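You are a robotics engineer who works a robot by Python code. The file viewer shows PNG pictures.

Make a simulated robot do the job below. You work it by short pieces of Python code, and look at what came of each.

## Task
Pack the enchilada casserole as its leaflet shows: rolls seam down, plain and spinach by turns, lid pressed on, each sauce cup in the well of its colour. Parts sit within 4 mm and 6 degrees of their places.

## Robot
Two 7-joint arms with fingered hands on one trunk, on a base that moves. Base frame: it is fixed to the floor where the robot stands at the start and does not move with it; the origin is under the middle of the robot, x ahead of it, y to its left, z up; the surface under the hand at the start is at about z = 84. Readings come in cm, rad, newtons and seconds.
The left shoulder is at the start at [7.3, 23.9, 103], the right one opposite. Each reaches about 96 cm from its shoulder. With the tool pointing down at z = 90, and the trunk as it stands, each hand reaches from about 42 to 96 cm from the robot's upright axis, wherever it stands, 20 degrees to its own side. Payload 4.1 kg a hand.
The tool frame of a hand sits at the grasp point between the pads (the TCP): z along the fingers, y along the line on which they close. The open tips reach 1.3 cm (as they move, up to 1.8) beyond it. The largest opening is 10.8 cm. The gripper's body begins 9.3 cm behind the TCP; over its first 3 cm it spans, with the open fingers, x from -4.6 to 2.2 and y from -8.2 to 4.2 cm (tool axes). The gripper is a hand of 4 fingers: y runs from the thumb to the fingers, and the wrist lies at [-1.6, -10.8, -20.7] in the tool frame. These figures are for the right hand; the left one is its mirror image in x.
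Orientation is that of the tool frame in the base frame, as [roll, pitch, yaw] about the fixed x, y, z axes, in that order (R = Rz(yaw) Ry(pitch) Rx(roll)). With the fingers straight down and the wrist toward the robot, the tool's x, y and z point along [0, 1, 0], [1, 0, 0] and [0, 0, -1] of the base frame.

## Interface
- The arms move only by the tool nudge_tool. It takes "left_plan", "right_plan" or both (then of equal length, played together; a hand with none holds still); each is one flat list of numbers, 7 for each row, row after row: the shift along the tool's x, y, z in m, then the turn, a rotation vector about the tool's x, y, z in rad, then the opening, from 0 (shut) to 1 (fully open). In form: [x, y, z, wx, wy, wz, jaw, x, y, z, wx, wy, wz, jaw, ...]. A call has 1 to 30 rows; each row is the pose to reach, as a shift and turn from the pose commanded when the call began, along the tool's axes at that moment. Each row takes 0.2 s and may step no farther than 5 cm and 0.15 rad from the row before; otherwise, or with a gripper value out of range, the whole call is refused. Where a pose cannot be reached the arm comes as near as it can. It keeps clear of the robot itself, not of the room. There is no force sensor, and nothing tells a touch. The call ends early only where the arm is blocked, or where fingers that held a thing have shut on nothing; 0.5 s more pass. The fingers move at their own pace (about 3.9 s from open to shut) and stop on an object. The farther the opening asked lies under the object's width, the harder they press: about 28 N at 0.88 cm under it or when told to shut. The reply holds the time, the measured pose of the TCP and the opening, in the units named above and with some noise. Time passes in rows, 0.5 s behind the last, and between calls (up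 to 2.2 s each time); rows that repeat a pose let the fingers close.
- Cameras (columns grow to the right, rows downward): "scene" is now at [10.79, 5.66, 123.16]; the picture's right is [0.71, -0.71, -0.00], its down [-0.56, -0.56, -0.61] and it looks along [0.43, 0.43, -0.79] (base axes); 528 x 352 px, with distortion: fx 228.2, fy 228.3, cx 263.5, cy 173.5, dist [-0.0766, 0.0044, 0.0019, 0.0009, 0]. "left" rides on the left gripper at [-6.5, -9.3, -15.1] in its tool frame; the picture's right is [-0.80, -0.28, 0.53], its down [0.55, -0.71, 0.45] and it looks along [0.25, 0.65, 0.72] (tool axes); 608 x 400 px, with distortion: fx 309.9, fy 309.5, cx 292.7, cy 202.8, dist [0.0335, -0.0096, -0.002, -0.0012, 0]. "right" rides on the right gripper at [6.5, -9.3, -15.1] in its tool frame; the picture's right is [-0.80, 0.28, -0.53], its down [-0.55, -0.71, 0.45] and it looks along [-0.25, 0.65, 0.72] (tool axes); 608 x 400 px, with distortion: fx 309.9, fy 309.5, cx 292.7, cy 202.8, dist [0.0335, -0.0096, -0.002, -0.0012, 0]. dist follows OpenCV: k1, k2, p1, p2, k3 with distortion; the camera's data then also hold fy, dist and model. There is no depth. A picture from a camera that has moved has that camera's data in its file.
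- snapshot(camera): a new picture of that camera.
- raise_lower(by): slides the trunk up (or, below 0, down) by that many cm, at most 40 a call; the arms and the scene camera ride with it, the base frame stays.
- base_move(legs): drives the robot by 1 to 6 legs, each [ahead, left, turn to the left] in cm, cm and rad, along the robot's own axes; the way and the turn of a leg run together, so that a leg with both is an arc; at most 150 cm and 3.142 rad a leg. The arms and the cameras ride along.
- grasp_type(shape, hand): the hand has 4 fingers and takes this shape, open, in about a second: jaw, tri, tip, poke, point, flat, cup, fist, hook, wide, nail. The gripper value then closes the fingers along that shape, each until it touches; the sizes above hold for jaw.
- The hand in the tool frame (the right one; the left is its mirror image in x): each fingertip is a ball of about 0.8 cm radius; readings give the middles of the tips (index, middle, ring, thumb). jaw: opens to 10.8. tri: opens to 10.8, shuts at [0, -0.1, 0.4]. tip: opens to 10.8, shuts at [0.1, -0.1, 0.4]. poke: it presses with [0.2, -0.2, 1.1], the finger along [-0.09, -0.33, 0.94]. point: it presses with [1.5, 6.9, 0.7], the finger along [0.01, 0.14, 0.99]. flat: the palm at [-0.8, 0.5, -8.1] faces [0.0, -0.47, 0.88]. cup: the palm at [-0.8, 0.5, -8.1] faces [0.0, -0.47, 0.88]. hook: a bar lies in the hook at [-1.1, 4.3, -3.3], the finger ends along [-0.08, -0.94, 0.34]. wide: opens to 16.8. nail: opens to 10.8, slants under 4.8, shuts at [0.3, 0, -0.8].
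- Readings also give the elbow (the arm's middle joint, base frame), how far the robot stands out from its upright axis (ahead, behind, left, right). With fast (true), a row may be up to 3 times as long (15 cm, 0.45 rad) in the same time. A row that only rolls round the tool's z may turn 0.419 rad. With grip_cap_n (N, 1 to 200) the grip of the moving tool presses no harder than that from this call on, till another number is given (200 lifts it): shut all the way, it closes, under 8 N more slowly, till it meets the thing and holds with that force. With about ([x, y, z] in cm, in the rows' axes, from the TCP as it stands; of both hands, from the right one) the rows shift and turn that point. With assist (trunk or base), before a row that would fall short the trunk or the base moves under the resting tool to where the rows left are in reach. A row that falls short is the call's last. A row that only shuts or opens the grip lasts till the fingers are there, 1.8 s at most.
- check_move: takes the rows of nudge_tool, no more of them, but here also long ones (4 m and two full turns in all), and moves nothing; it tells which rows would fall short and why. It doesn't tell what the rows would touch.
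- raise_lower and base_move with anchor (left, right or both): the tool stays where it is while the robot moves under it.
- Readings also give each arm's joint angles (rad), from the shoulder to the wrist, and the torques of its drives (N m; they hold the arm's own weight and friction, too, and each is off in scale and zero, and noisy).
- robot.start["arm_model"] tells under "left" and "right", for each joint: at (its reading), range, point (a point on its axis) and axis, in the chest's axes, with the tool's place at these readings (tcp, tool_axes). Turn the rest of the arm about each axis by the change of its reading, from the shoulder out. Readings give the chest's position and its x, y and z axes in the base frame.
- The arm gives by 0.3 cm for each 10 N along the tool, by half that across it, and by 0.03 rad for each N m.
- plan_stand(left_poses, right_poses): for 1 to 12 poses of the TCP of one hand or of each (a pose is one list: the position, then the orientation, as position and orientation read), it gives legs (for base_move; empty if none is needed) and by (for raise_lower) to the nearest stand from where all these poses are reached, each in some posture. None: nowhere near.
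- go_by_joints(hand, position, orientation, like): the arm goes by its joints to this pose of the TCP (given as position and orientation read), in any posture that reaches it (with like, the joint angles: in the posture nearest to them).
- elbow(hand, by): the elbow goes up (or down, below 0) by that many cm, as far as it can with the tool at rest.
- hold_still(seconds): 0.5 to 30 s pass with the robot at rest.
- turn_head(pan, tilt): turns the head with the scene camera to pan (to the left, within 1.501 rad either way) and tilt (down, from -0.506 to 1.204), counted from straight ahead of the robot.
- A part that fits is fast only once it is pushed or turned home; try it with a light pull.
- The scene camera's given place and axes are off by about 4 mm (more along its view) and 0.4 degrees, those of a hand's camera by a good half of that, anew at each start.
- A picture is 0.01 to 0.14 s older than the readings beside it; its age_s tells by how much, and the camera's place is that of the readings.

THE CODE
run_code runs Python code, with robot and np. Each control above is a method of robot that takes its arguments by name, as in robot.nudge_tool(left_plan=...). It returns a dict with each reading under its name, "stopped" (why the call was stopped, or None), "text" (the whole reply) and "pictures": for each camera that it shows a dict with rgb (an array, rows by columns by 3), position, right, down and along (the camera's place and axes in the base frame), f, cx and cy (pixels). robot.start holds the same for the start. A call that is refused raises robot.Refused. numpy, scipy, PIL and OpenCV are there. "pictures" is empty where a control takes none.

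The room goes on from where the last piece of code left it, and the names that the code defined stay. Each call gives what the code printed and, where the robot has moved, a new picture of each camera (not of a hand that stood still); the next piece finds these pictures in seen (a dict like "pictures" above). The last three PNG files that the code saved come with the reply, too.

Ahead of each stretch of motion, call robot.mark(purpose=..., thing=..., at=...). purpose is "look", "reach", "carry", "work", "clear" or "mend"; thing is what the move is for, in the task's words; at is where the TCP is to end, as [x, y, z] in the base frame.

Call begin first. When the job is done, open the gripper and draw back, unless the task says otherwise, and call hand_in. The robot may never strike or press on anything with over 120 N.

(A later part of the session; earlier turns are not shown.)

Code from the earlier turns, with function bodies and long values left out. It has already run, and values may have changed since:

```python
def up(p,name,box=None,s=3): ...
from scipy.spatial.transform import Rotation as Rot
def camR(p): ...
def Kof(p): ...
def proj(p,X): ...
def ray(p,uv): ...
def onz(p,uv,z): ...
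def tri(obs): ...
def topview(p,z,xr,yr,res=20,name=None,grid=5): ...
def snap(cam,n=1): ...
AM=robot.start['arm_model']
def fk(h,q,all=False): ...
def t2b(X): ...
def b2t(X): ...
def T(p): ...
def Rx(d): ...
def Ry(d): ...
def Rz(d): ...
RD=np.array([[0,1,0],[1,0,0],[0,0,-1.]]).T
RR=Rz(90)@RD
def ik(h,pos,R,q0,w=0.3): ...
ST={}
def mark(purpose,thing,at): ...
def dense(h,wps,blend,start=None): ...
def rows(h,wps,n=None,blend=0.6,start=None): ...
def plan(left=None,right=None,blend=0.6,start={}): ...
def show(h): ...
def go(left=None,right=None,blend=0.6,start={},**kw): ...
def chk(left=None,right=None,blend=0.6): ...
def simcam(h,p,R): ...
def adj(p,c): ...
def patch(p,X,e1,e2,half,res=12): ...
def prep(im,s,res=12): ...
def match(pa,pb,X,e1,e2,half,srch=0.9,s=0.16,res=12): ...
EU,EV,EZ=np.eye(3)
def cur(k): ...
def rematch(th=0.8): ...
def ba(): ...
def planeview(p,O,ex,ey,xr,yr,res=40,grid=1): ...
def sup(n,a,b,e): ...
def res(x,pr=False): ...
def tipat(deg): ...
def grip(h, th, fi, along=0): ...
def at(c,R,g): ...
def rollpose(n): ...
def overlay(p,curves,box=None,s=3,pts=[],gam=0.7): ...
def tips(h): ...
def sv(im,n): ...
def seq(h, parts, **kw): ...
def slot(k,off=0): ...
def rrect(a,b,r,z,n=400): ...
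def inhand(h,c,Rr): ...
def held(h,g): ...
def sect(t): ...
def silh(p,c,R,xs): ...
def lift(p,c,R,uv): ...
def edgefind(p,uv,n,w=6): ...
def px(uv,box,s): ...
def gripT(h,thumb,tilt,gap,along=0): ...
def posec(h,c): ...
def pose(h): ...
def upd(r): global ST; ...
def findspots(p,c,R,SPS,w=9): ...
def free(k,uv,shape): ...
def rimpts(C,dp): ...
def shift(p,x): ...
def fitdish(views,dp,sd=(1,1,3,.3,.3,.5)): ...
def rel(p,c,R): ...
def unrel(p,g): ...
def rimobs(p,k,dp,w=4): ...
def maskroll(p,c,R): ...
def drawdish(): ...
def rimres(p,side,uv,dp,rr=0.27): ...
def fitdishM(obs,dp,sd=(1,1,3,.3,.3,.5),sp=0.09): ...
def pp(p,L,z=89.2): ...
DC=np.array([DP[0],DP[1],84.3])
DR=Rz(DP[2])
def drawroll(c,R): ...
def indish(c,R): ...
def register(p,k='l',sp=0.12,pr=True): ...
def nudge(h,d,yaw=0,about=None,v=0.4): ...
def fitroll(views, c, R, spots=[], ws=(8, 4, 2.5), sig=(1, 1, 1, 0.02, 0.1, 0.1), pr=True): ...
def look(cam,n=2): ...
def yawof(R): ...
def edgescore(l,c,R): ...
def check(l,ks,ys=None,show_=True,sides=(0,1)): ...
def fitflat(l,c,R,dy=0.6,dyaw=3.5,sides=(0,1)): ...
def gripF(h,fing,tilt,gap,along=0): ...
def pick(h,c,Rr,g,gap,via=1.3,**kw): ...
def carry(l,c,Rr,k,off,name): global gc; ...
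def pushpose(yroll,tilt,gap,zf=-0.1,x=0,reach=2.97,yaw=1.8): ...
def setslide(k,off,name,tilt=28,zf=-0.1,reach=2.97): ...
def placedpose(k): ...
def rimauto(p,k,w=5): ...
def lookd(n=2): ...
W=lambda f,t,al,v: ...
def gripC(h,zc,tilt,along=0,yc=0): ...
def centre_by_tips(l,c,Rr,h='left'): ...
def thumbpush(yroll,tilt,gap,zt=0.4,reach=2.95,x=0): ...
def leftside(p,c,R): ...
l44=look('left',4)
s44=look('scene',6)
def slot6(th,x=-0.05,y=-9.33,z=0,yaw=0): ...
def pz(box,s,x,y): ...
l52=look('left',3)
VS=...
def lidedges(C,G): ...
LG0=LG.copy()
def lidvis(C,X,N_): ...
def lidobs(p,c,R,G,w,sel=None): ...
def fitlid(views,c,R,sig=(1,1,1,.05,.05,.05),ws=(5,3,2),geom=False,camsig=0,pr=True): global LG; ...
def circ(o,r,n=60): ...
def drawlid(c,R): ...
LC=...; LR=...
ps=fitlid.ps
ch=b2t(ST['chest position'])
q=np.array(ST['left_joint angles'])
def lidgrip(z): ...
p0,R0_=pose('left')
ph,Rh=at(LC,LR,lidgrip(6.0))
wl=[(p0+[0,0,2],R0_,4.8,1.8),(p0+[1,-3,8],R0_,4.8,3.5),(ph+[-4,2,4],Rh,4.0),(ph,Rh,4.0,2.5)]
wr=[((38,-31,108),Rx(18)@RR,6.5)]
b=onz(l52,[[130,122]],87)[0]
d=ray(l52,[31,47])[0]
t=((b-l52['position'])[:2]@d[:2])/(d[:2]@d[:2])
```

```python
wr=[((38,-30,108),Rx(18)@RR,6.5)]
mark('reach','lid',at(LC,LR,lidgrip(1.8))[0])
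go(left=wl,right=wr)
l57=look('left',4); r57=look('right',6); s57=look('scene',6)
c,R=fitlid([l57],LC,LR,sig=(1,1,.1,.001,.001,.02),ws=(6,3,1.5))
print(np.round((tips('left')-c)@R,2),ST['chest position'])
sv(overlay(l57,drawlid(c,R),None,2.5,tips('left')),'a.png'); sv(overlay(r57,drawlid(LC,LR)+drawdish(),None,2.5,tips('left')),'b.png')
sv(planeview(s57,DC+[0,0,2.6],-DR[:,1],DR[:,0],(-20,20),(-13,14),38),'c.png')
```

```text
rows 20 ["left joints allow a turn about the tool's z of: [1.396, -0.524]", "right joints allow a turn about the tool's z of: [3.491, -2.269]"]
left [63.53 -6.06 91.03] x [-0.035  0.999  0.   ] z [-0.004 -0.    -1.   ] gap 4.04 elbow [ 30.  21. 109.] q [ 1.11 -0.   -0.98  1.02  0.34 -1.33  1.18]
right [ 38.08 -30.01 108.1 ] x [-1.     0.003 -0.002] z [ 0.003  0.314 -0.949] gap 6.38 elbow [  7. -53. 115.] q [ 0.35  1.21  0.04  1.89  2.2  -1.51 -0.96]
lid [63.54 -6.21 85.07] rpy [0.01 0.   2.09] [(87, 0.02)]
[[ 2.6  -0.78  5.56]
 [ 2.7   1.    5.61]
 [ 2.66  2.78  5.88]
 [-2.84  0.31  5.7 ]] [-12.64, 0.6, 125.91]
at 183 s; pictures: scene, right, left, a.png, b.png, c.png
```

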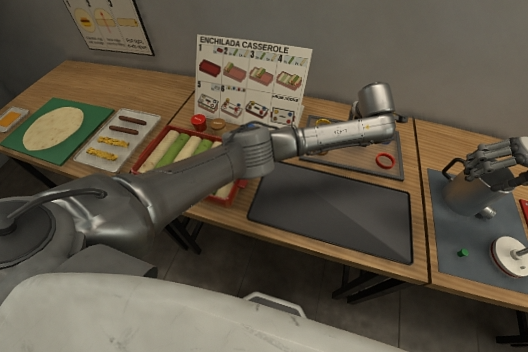

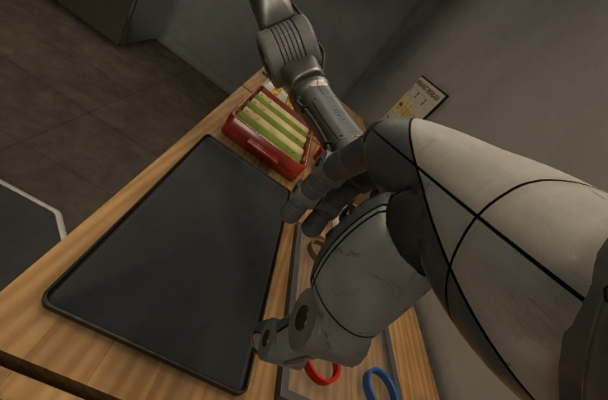

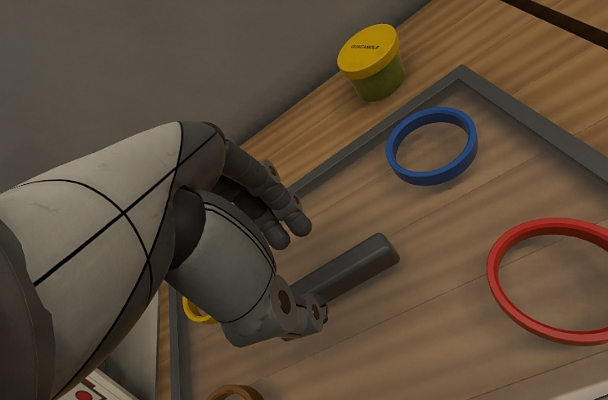

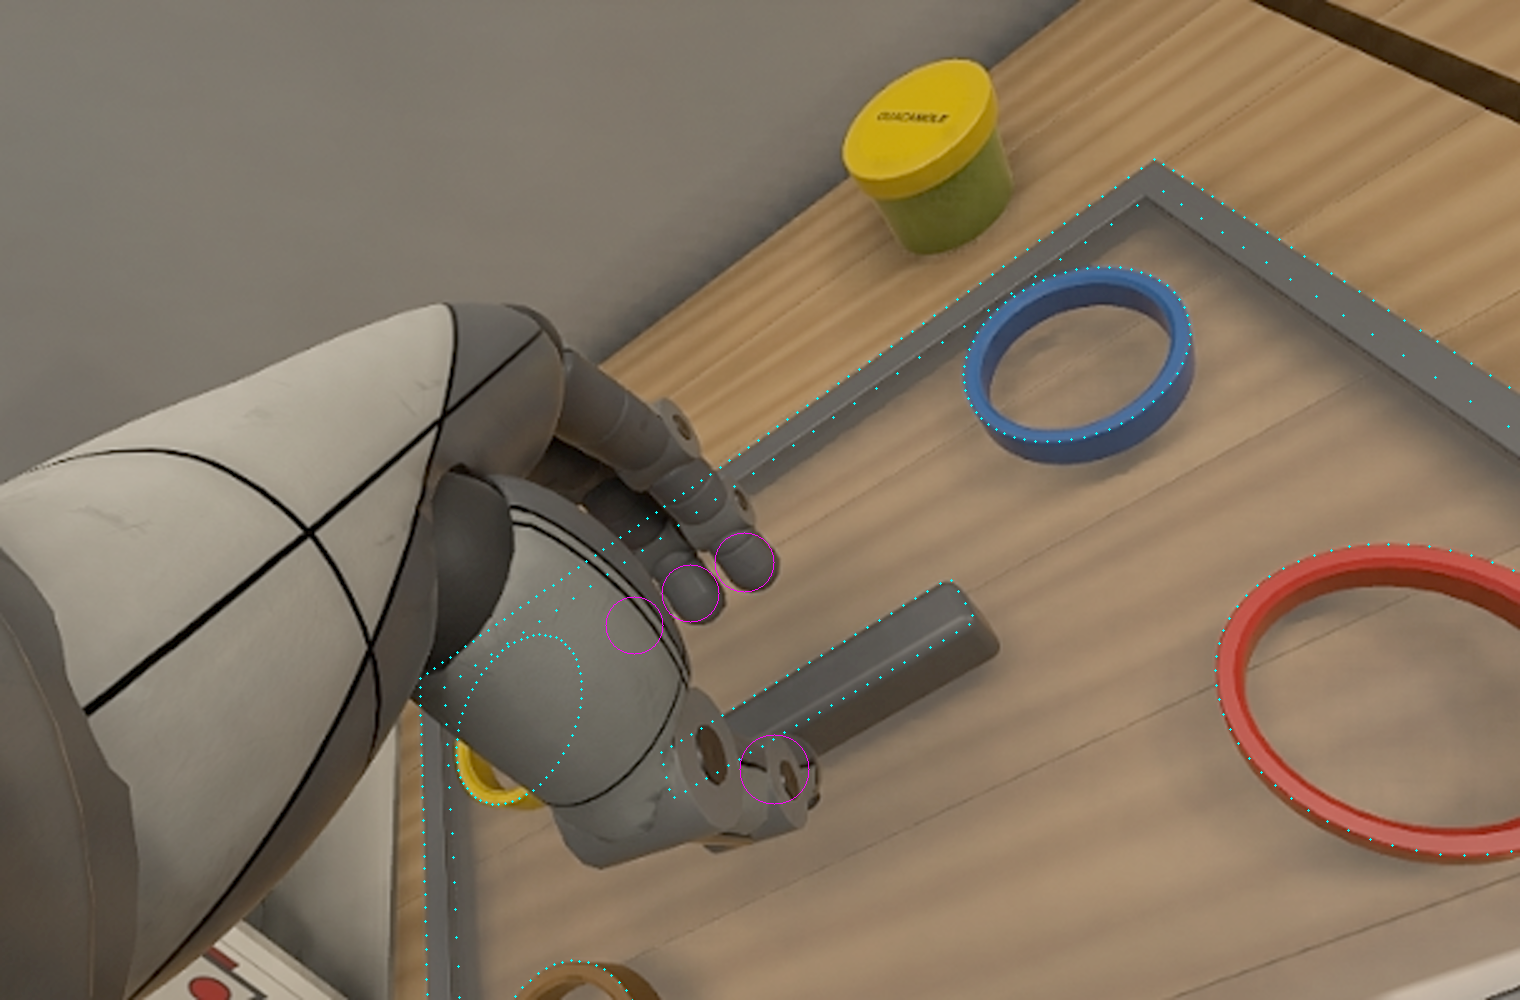

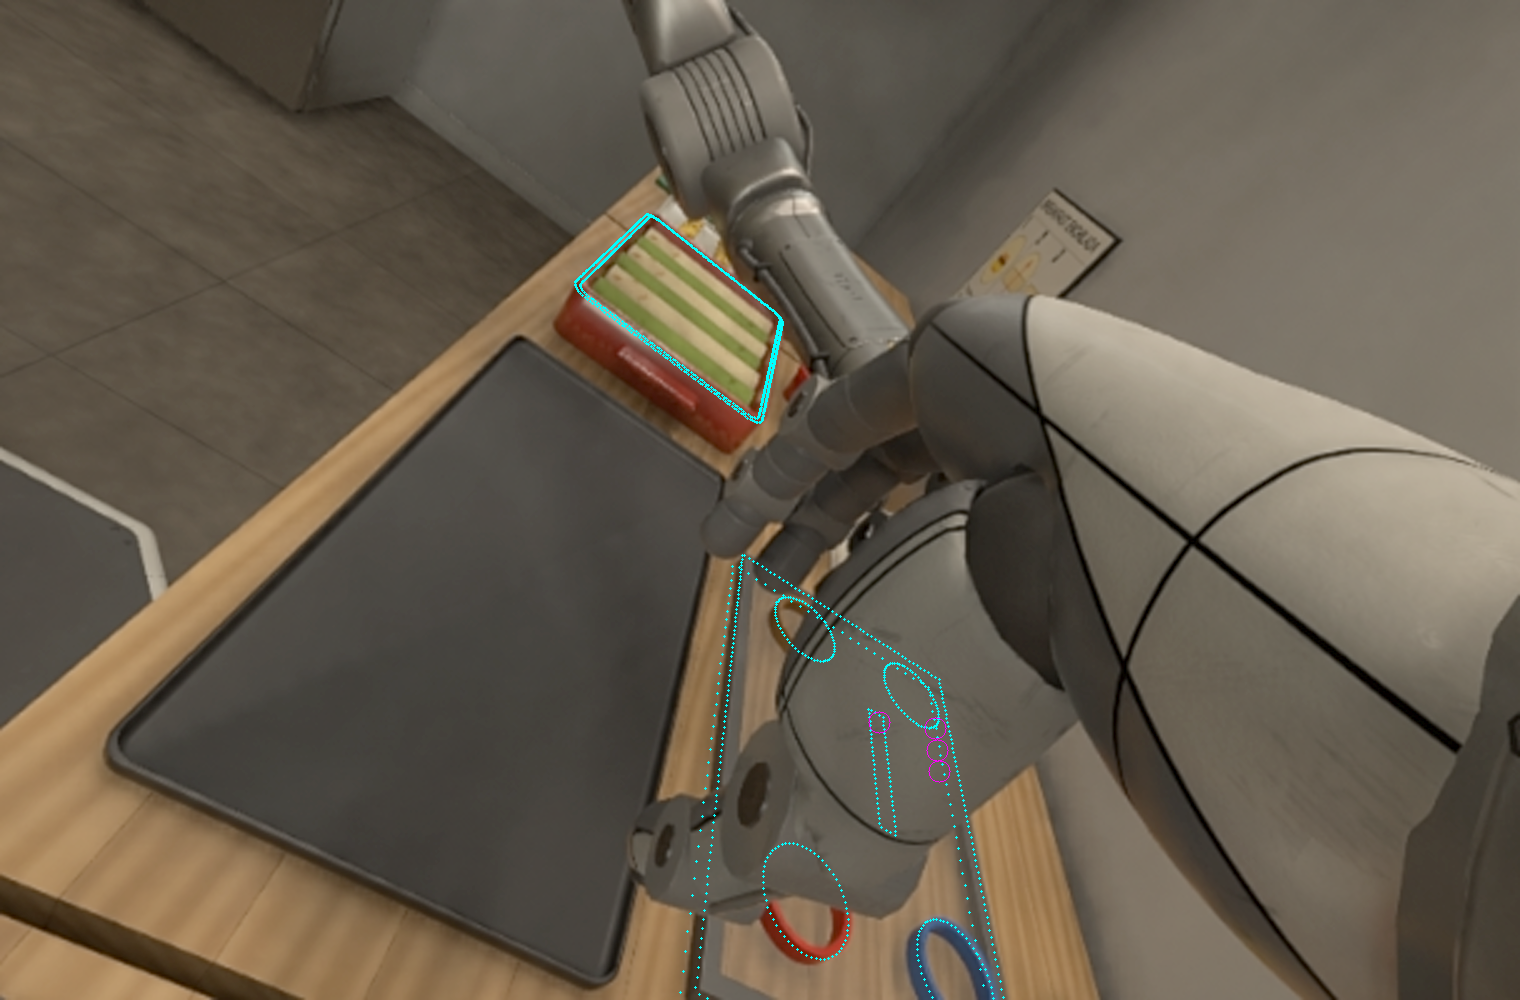

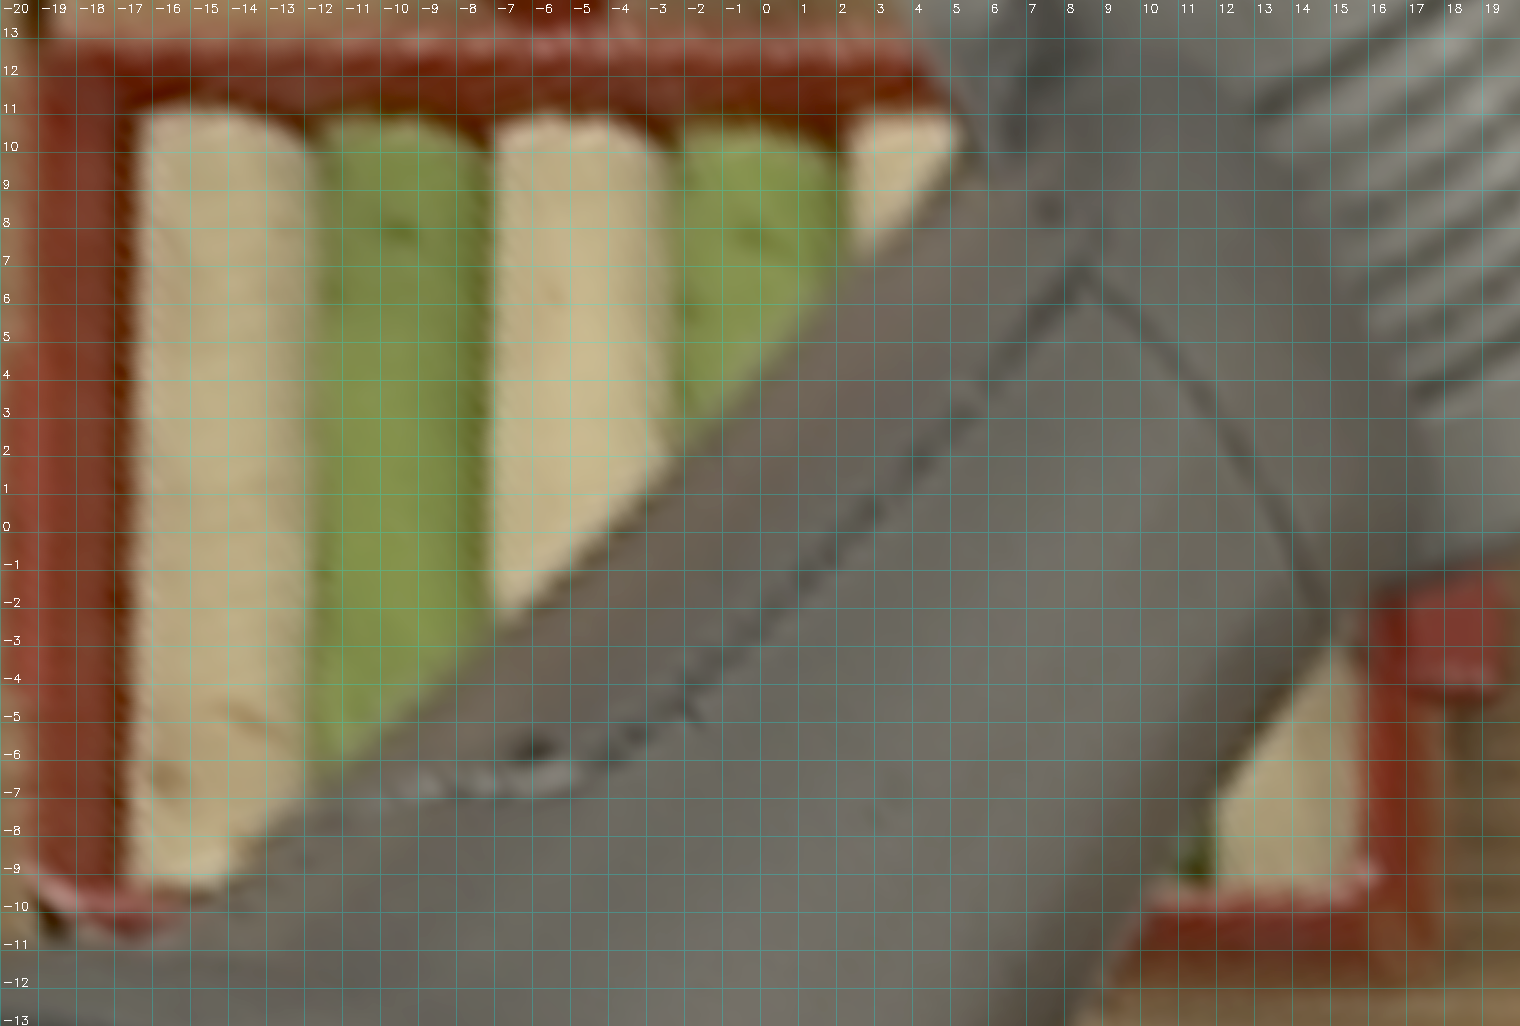

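```python
cL,RL_=c,R
g=lidgrip(1.85); mark('reach','lid',at(cL,RL_,g)[0])
ok=pick('left',cL,RL_,g,3.0,2.3,grip_cap_n=30)
l58=look('left',4)
c,R=fitlid([l58],cL,RL_,sig=(1,1,.1,.003,.003,.02),ws=(6,3,1.5))
print(np.round((tips('left')-c)@R,2),ST['left_fingertips'],ST['left_joint torques'])
sv(overlay(l58,drawlid(c,R),None,2.5,tips('left')),'a.png')
sv(planeview(r57,DC+[0,0,3.3],DR[:,0],DR[:,1],(-13,13),(-17,19),30),'b.png')
```

```text
rows 6 []
left [63.6  -6.91 86.72] x [-0.043  0.999 -0.   ] z [ 0.003  0.    -1.   ] gap 2.96 elbow [ 30.  20. 109.] q [ 1.12 -0.01 -1.13  0.92  0.39 -1.21  1.27]
err [ 0.05 -0.5  -0.2 ]
rows 1 []
left [63.62 -6.78 86.8 ] x [-0.042  0.999  0.002] z [ 0.005  0.002 -1.   ] gap 0.87 elbow [ 30.  20. 109.] q [ 1.12 -0.01 -1.13  0.92  0.39 -1.21  1.27]
[[ 1.28 -1.59  1.32]
 [ 1.35  0.37  1.34]
 [ 1.36  2.18  1.75]
 [-1.34 -0.52  1.49]]
lid [63.47 -6.32 85.15] rpy [-0.01  0.08  2.21] [(75, 0.05)]
[[ 1.19 -1.38  1.26]
 [ 1.26  0.58  1.28]
 [ 1.28  2.39  1.68]
 [-1.43 -0.31  1.44]] [[-1.03, 1.21, 0.41], [0.93, 1.29, 0.39], [2.74, 1.32, -0.01], [0.05, -1.4, 0.23]] [23.41, 0.36, 6.68, 5.39, -1.61, 0.53, 0.03]
at 187 s; pictures: scene, left, a.png, b.png
```

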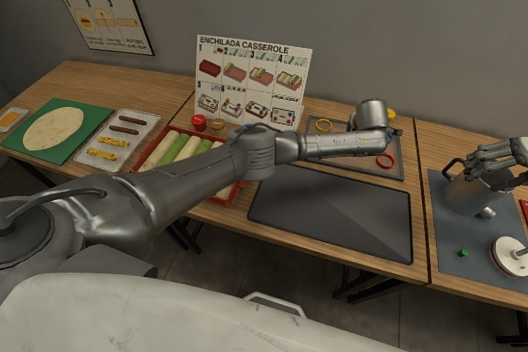

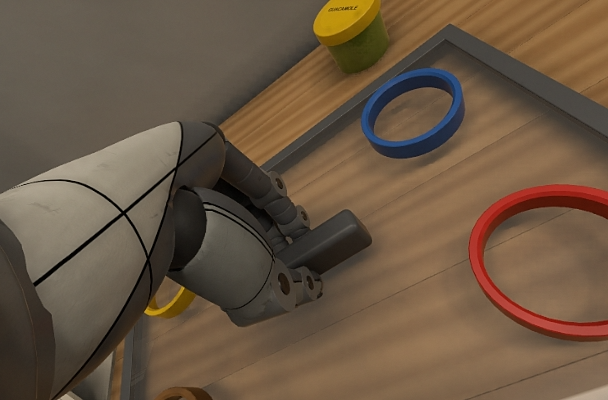

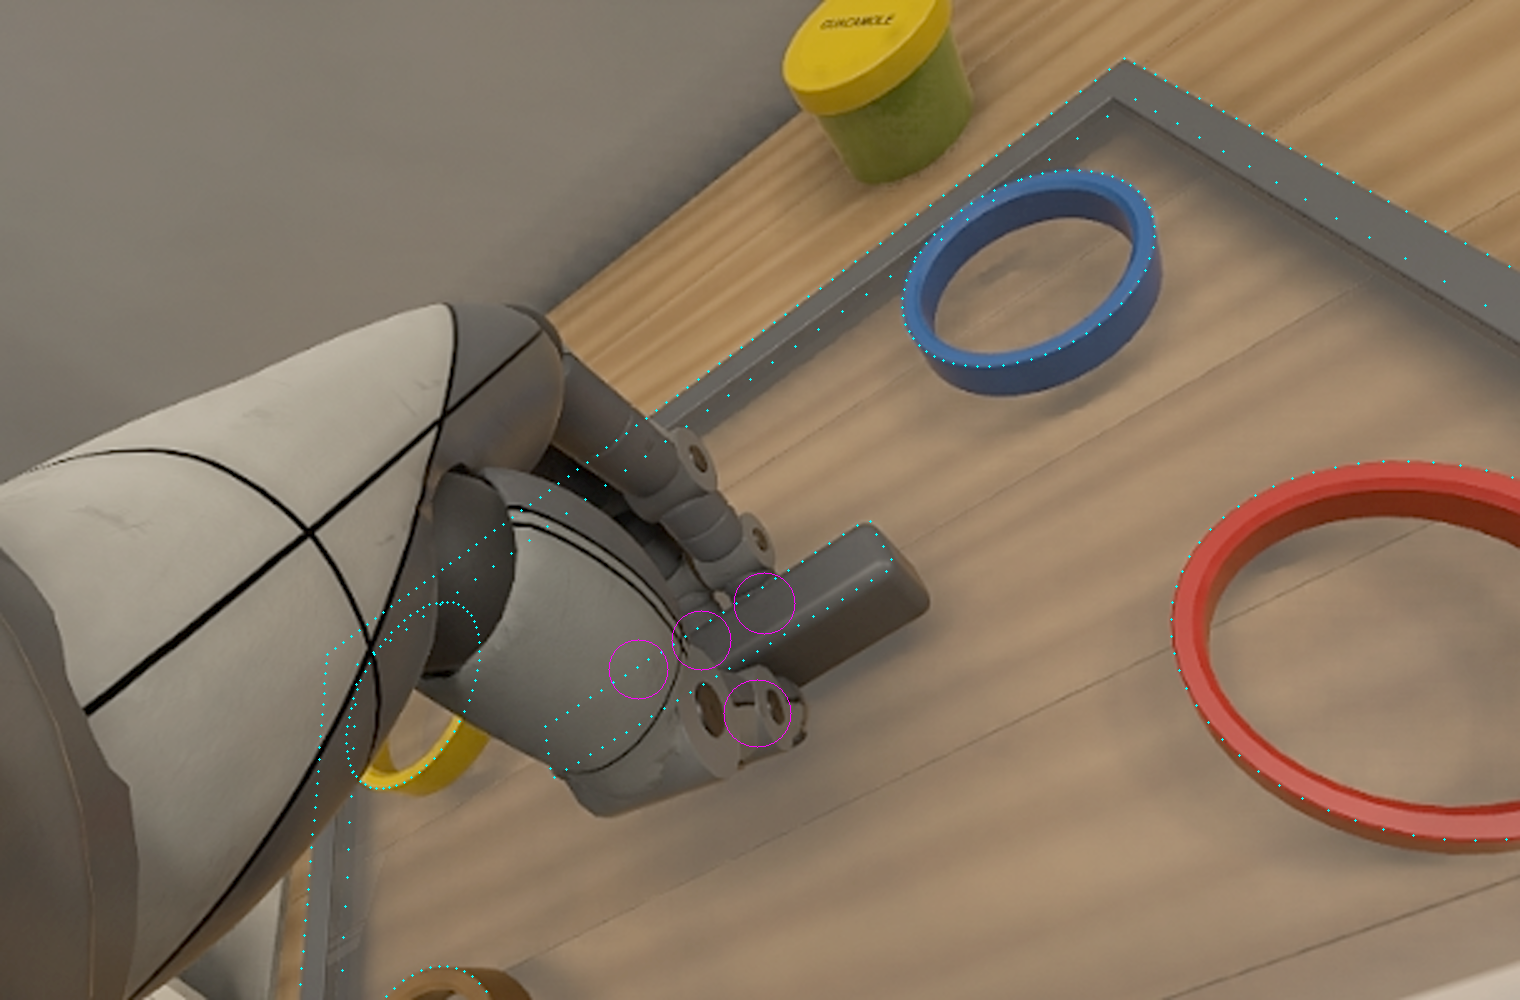

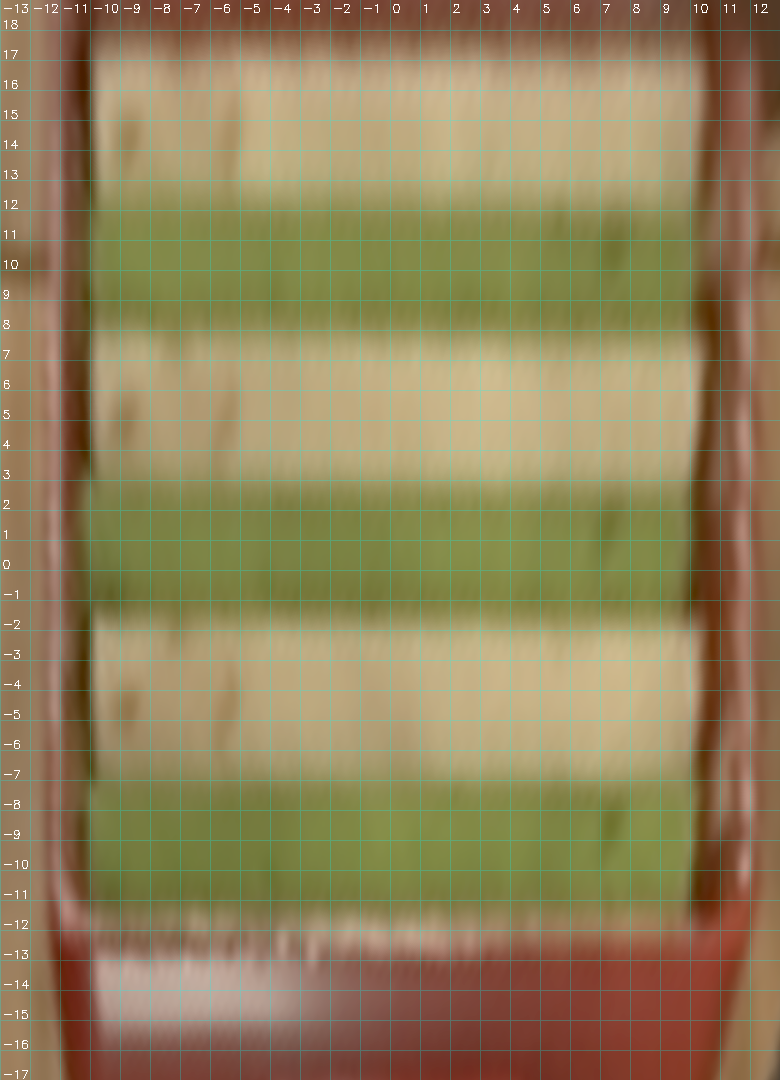

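```python
gl=rel(l58,c,R); ghl=inhand('left',c,R); p0,R0_=pose('left')
LT=np.array([DC[0],DC[1],89.7]); p,Rh=at(LT,DR,ghl)
mark('carry','lid',p)
seq('left',[[(p0+[0,0,1.2],R0_,0,0.9),(p0+[-1.5,0,4],R0_,0,1.8)]],blend=0.5)
l59=look('left',3); c0_,R0l=unrel(l59,gl); c,R=fitlid([l59],c0_,R0l,sig=(.5,.5,.5,.05,.05,.02),ws=(8,4,1.5))
d=np.linalg.norm(c-c0_); a=np.degrees(Rot.from_matrix(R@R0l.T).magnitude()); print(d,a,ST['left_fingertips'],ST['left_joint torques'])
wl=[((57,-4.5,95.5),R0_,0,2.5),((48,8,96.5),Rz(-1)@R0_,0,3.2),(p+[0.5,-3,4.8],Rh,0,3.2),(p+[0,0,2.6],Rh,0,1.5)]
if d<0.3 and a<1.5:
    go(left=wl,blend=0.8)
    l60=look('left',4); r60=look('right',6); s60=look('scene',6); c0_,R0l=unrel(l60,gl)
    c,R=fitlid([l60],c0_,R0l,sig=(.5,.5,.5,.05,.05,.02),ws=(8,4,1.5)); indish(c,R)
    sv(overlay(l60,drawlid(c,R)+drawdish(),None,2.6),'a.png'); sv(overlay(s60,drawlid(c,R)+drawdish(),(110,100,280,220),8),'b.png'); sv(overlay(r60,drawlid(c,R)+drawdish(),(205,60,335,190),9),'c.png')
```

```text
rows 5 []
left [62.17 -6.54 91.  ] x [-0.045  0.999 -0.001] z [ 0.007 -0.001 -1.   ] gap 0.86 elbow [ 30.  21. 109.] q [ 1.12  0.04 -1.08  1.1   0.38 -1.35  1.27]
lid [62.11 -6.24 89.27] rpy [ 0.07 -0.69  3.15] [(77, 0.02)]
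0.010282822318350905 0.9550251303871035 [[-0.82, 1.14, 0.39], [0.92, 1.17, 0.38], [2.71, 1.25, -0.01], [0.05, -1.4, 0.23]] [26.11, 0.42, 7.91, 5.95, -2.02, 0.47, -0.03]
rows 23 ["left joints allow a turn about the tool's z of: [4.189, -1.745]"]
left [38.4  43.41 93.83] x [ 0.017  1.    -0.001] z [ 0.003 -0.001 -1.   ] gap 0.87 elbow [ -0.  66. 113.] q [ 0.1   1.27 -0.46  2.36  0.57 -1.15  1.01]
lid [38.22 43.64 92.45] rpy [ 1.83 -1.85 -2.04] [(46, 0.32)]
in dish [0.2  0.07 8.05] rpy [ 1.8 -1.9 -0.8]
at 193 s; pictures: scene, left, a.png, b.png, c.png
```

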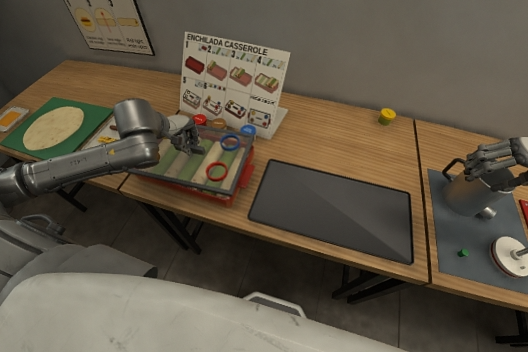

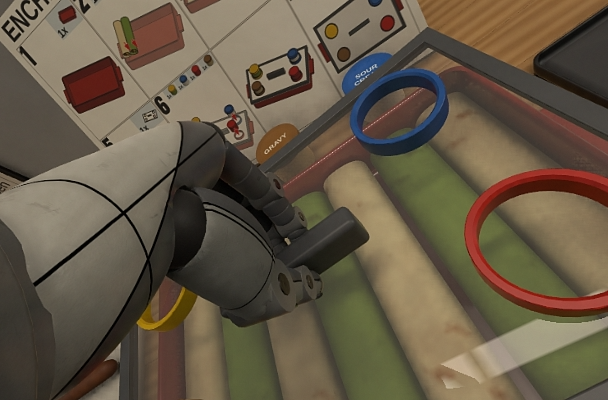

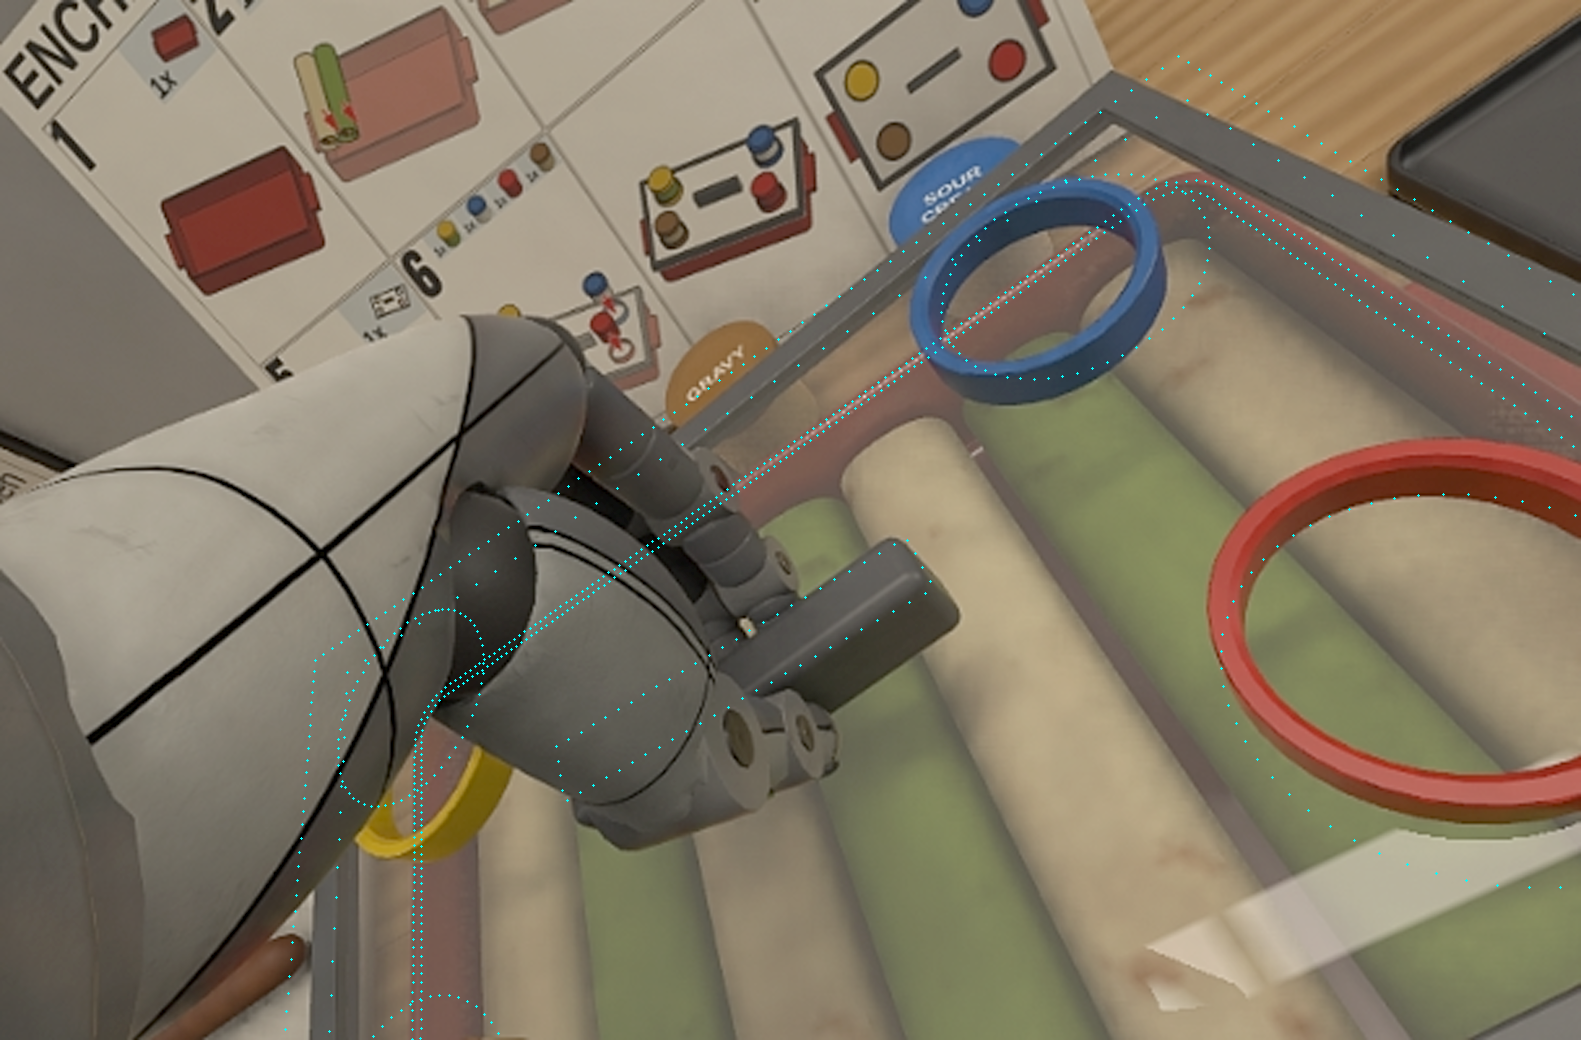

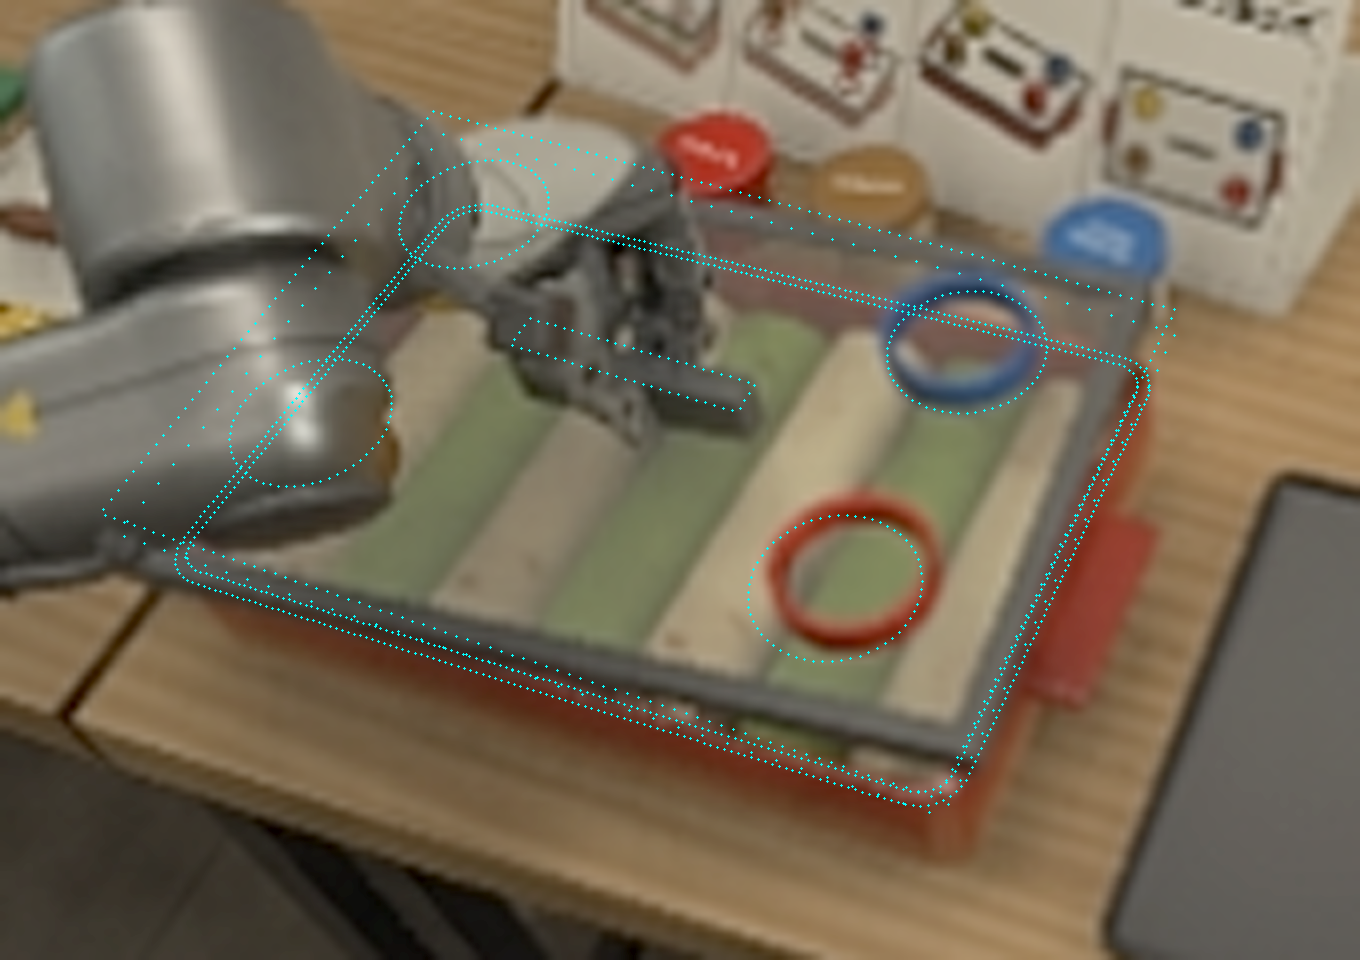

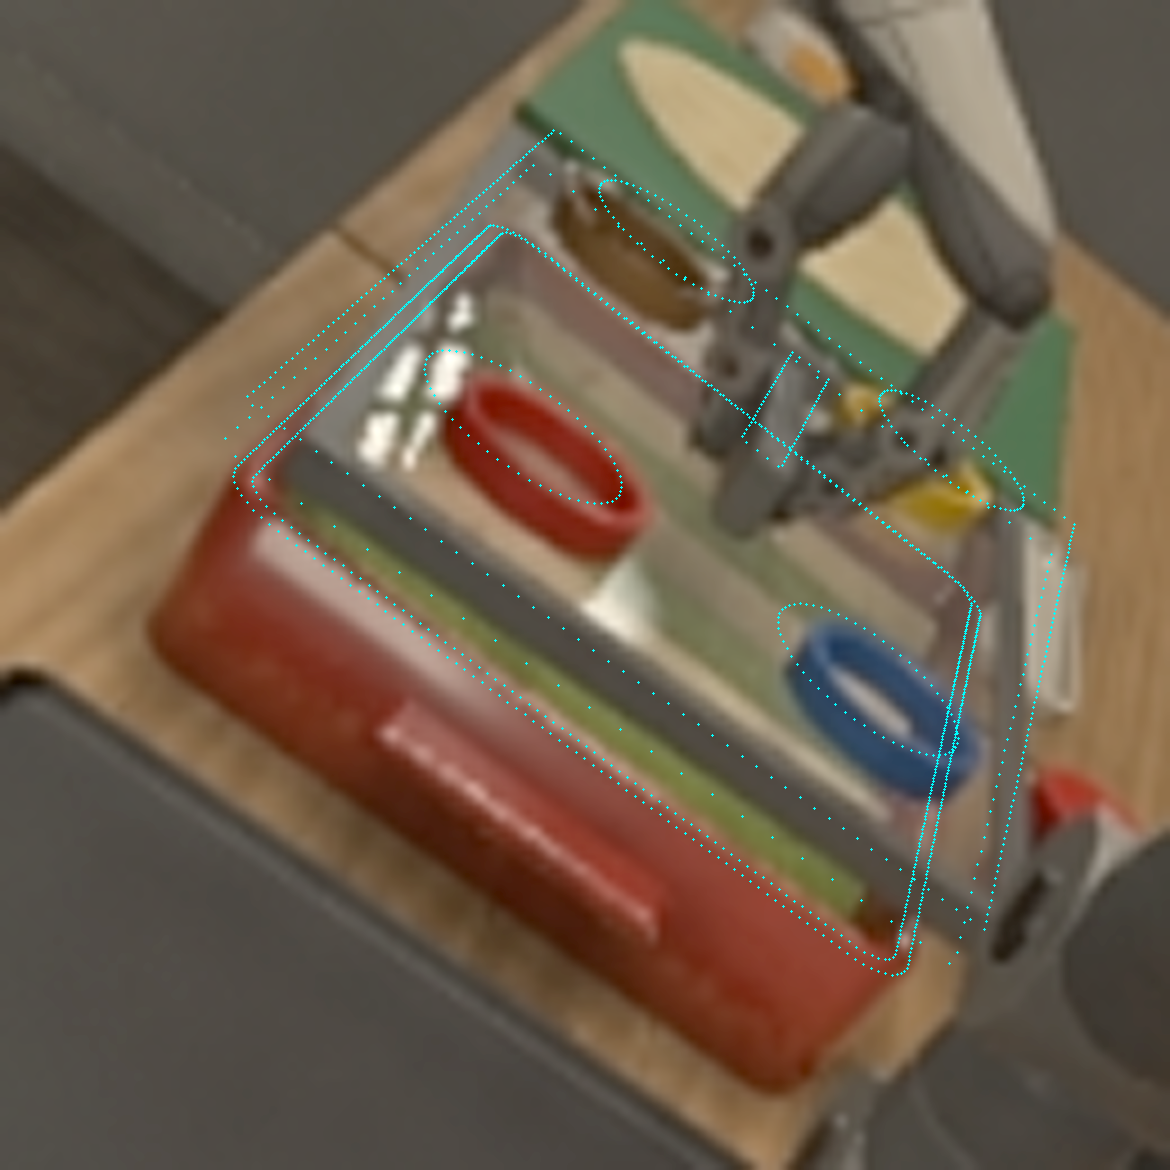

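```python
sv(np.vstack([overlay(s44,[],(160,20,330,150),6.5),overlay(s60,[],(160,20,330,150),6.5)]),'a.png')
sv(np.vstack([planeview(s_,[0,0,83.8],-EV,EU,(-70,-5),(48,88),20,5) for s_ in (s44,s60)]),'b.png')
sv(np.vstack([planeview(s_,[0,0,88.3],-EV,EU,(-57,-25),(50,63),45,1) for s_ in (s44,s60,l60)]),'c.png')
```

```text
at 193 s; pictures: a.png, b.png, c.png
```

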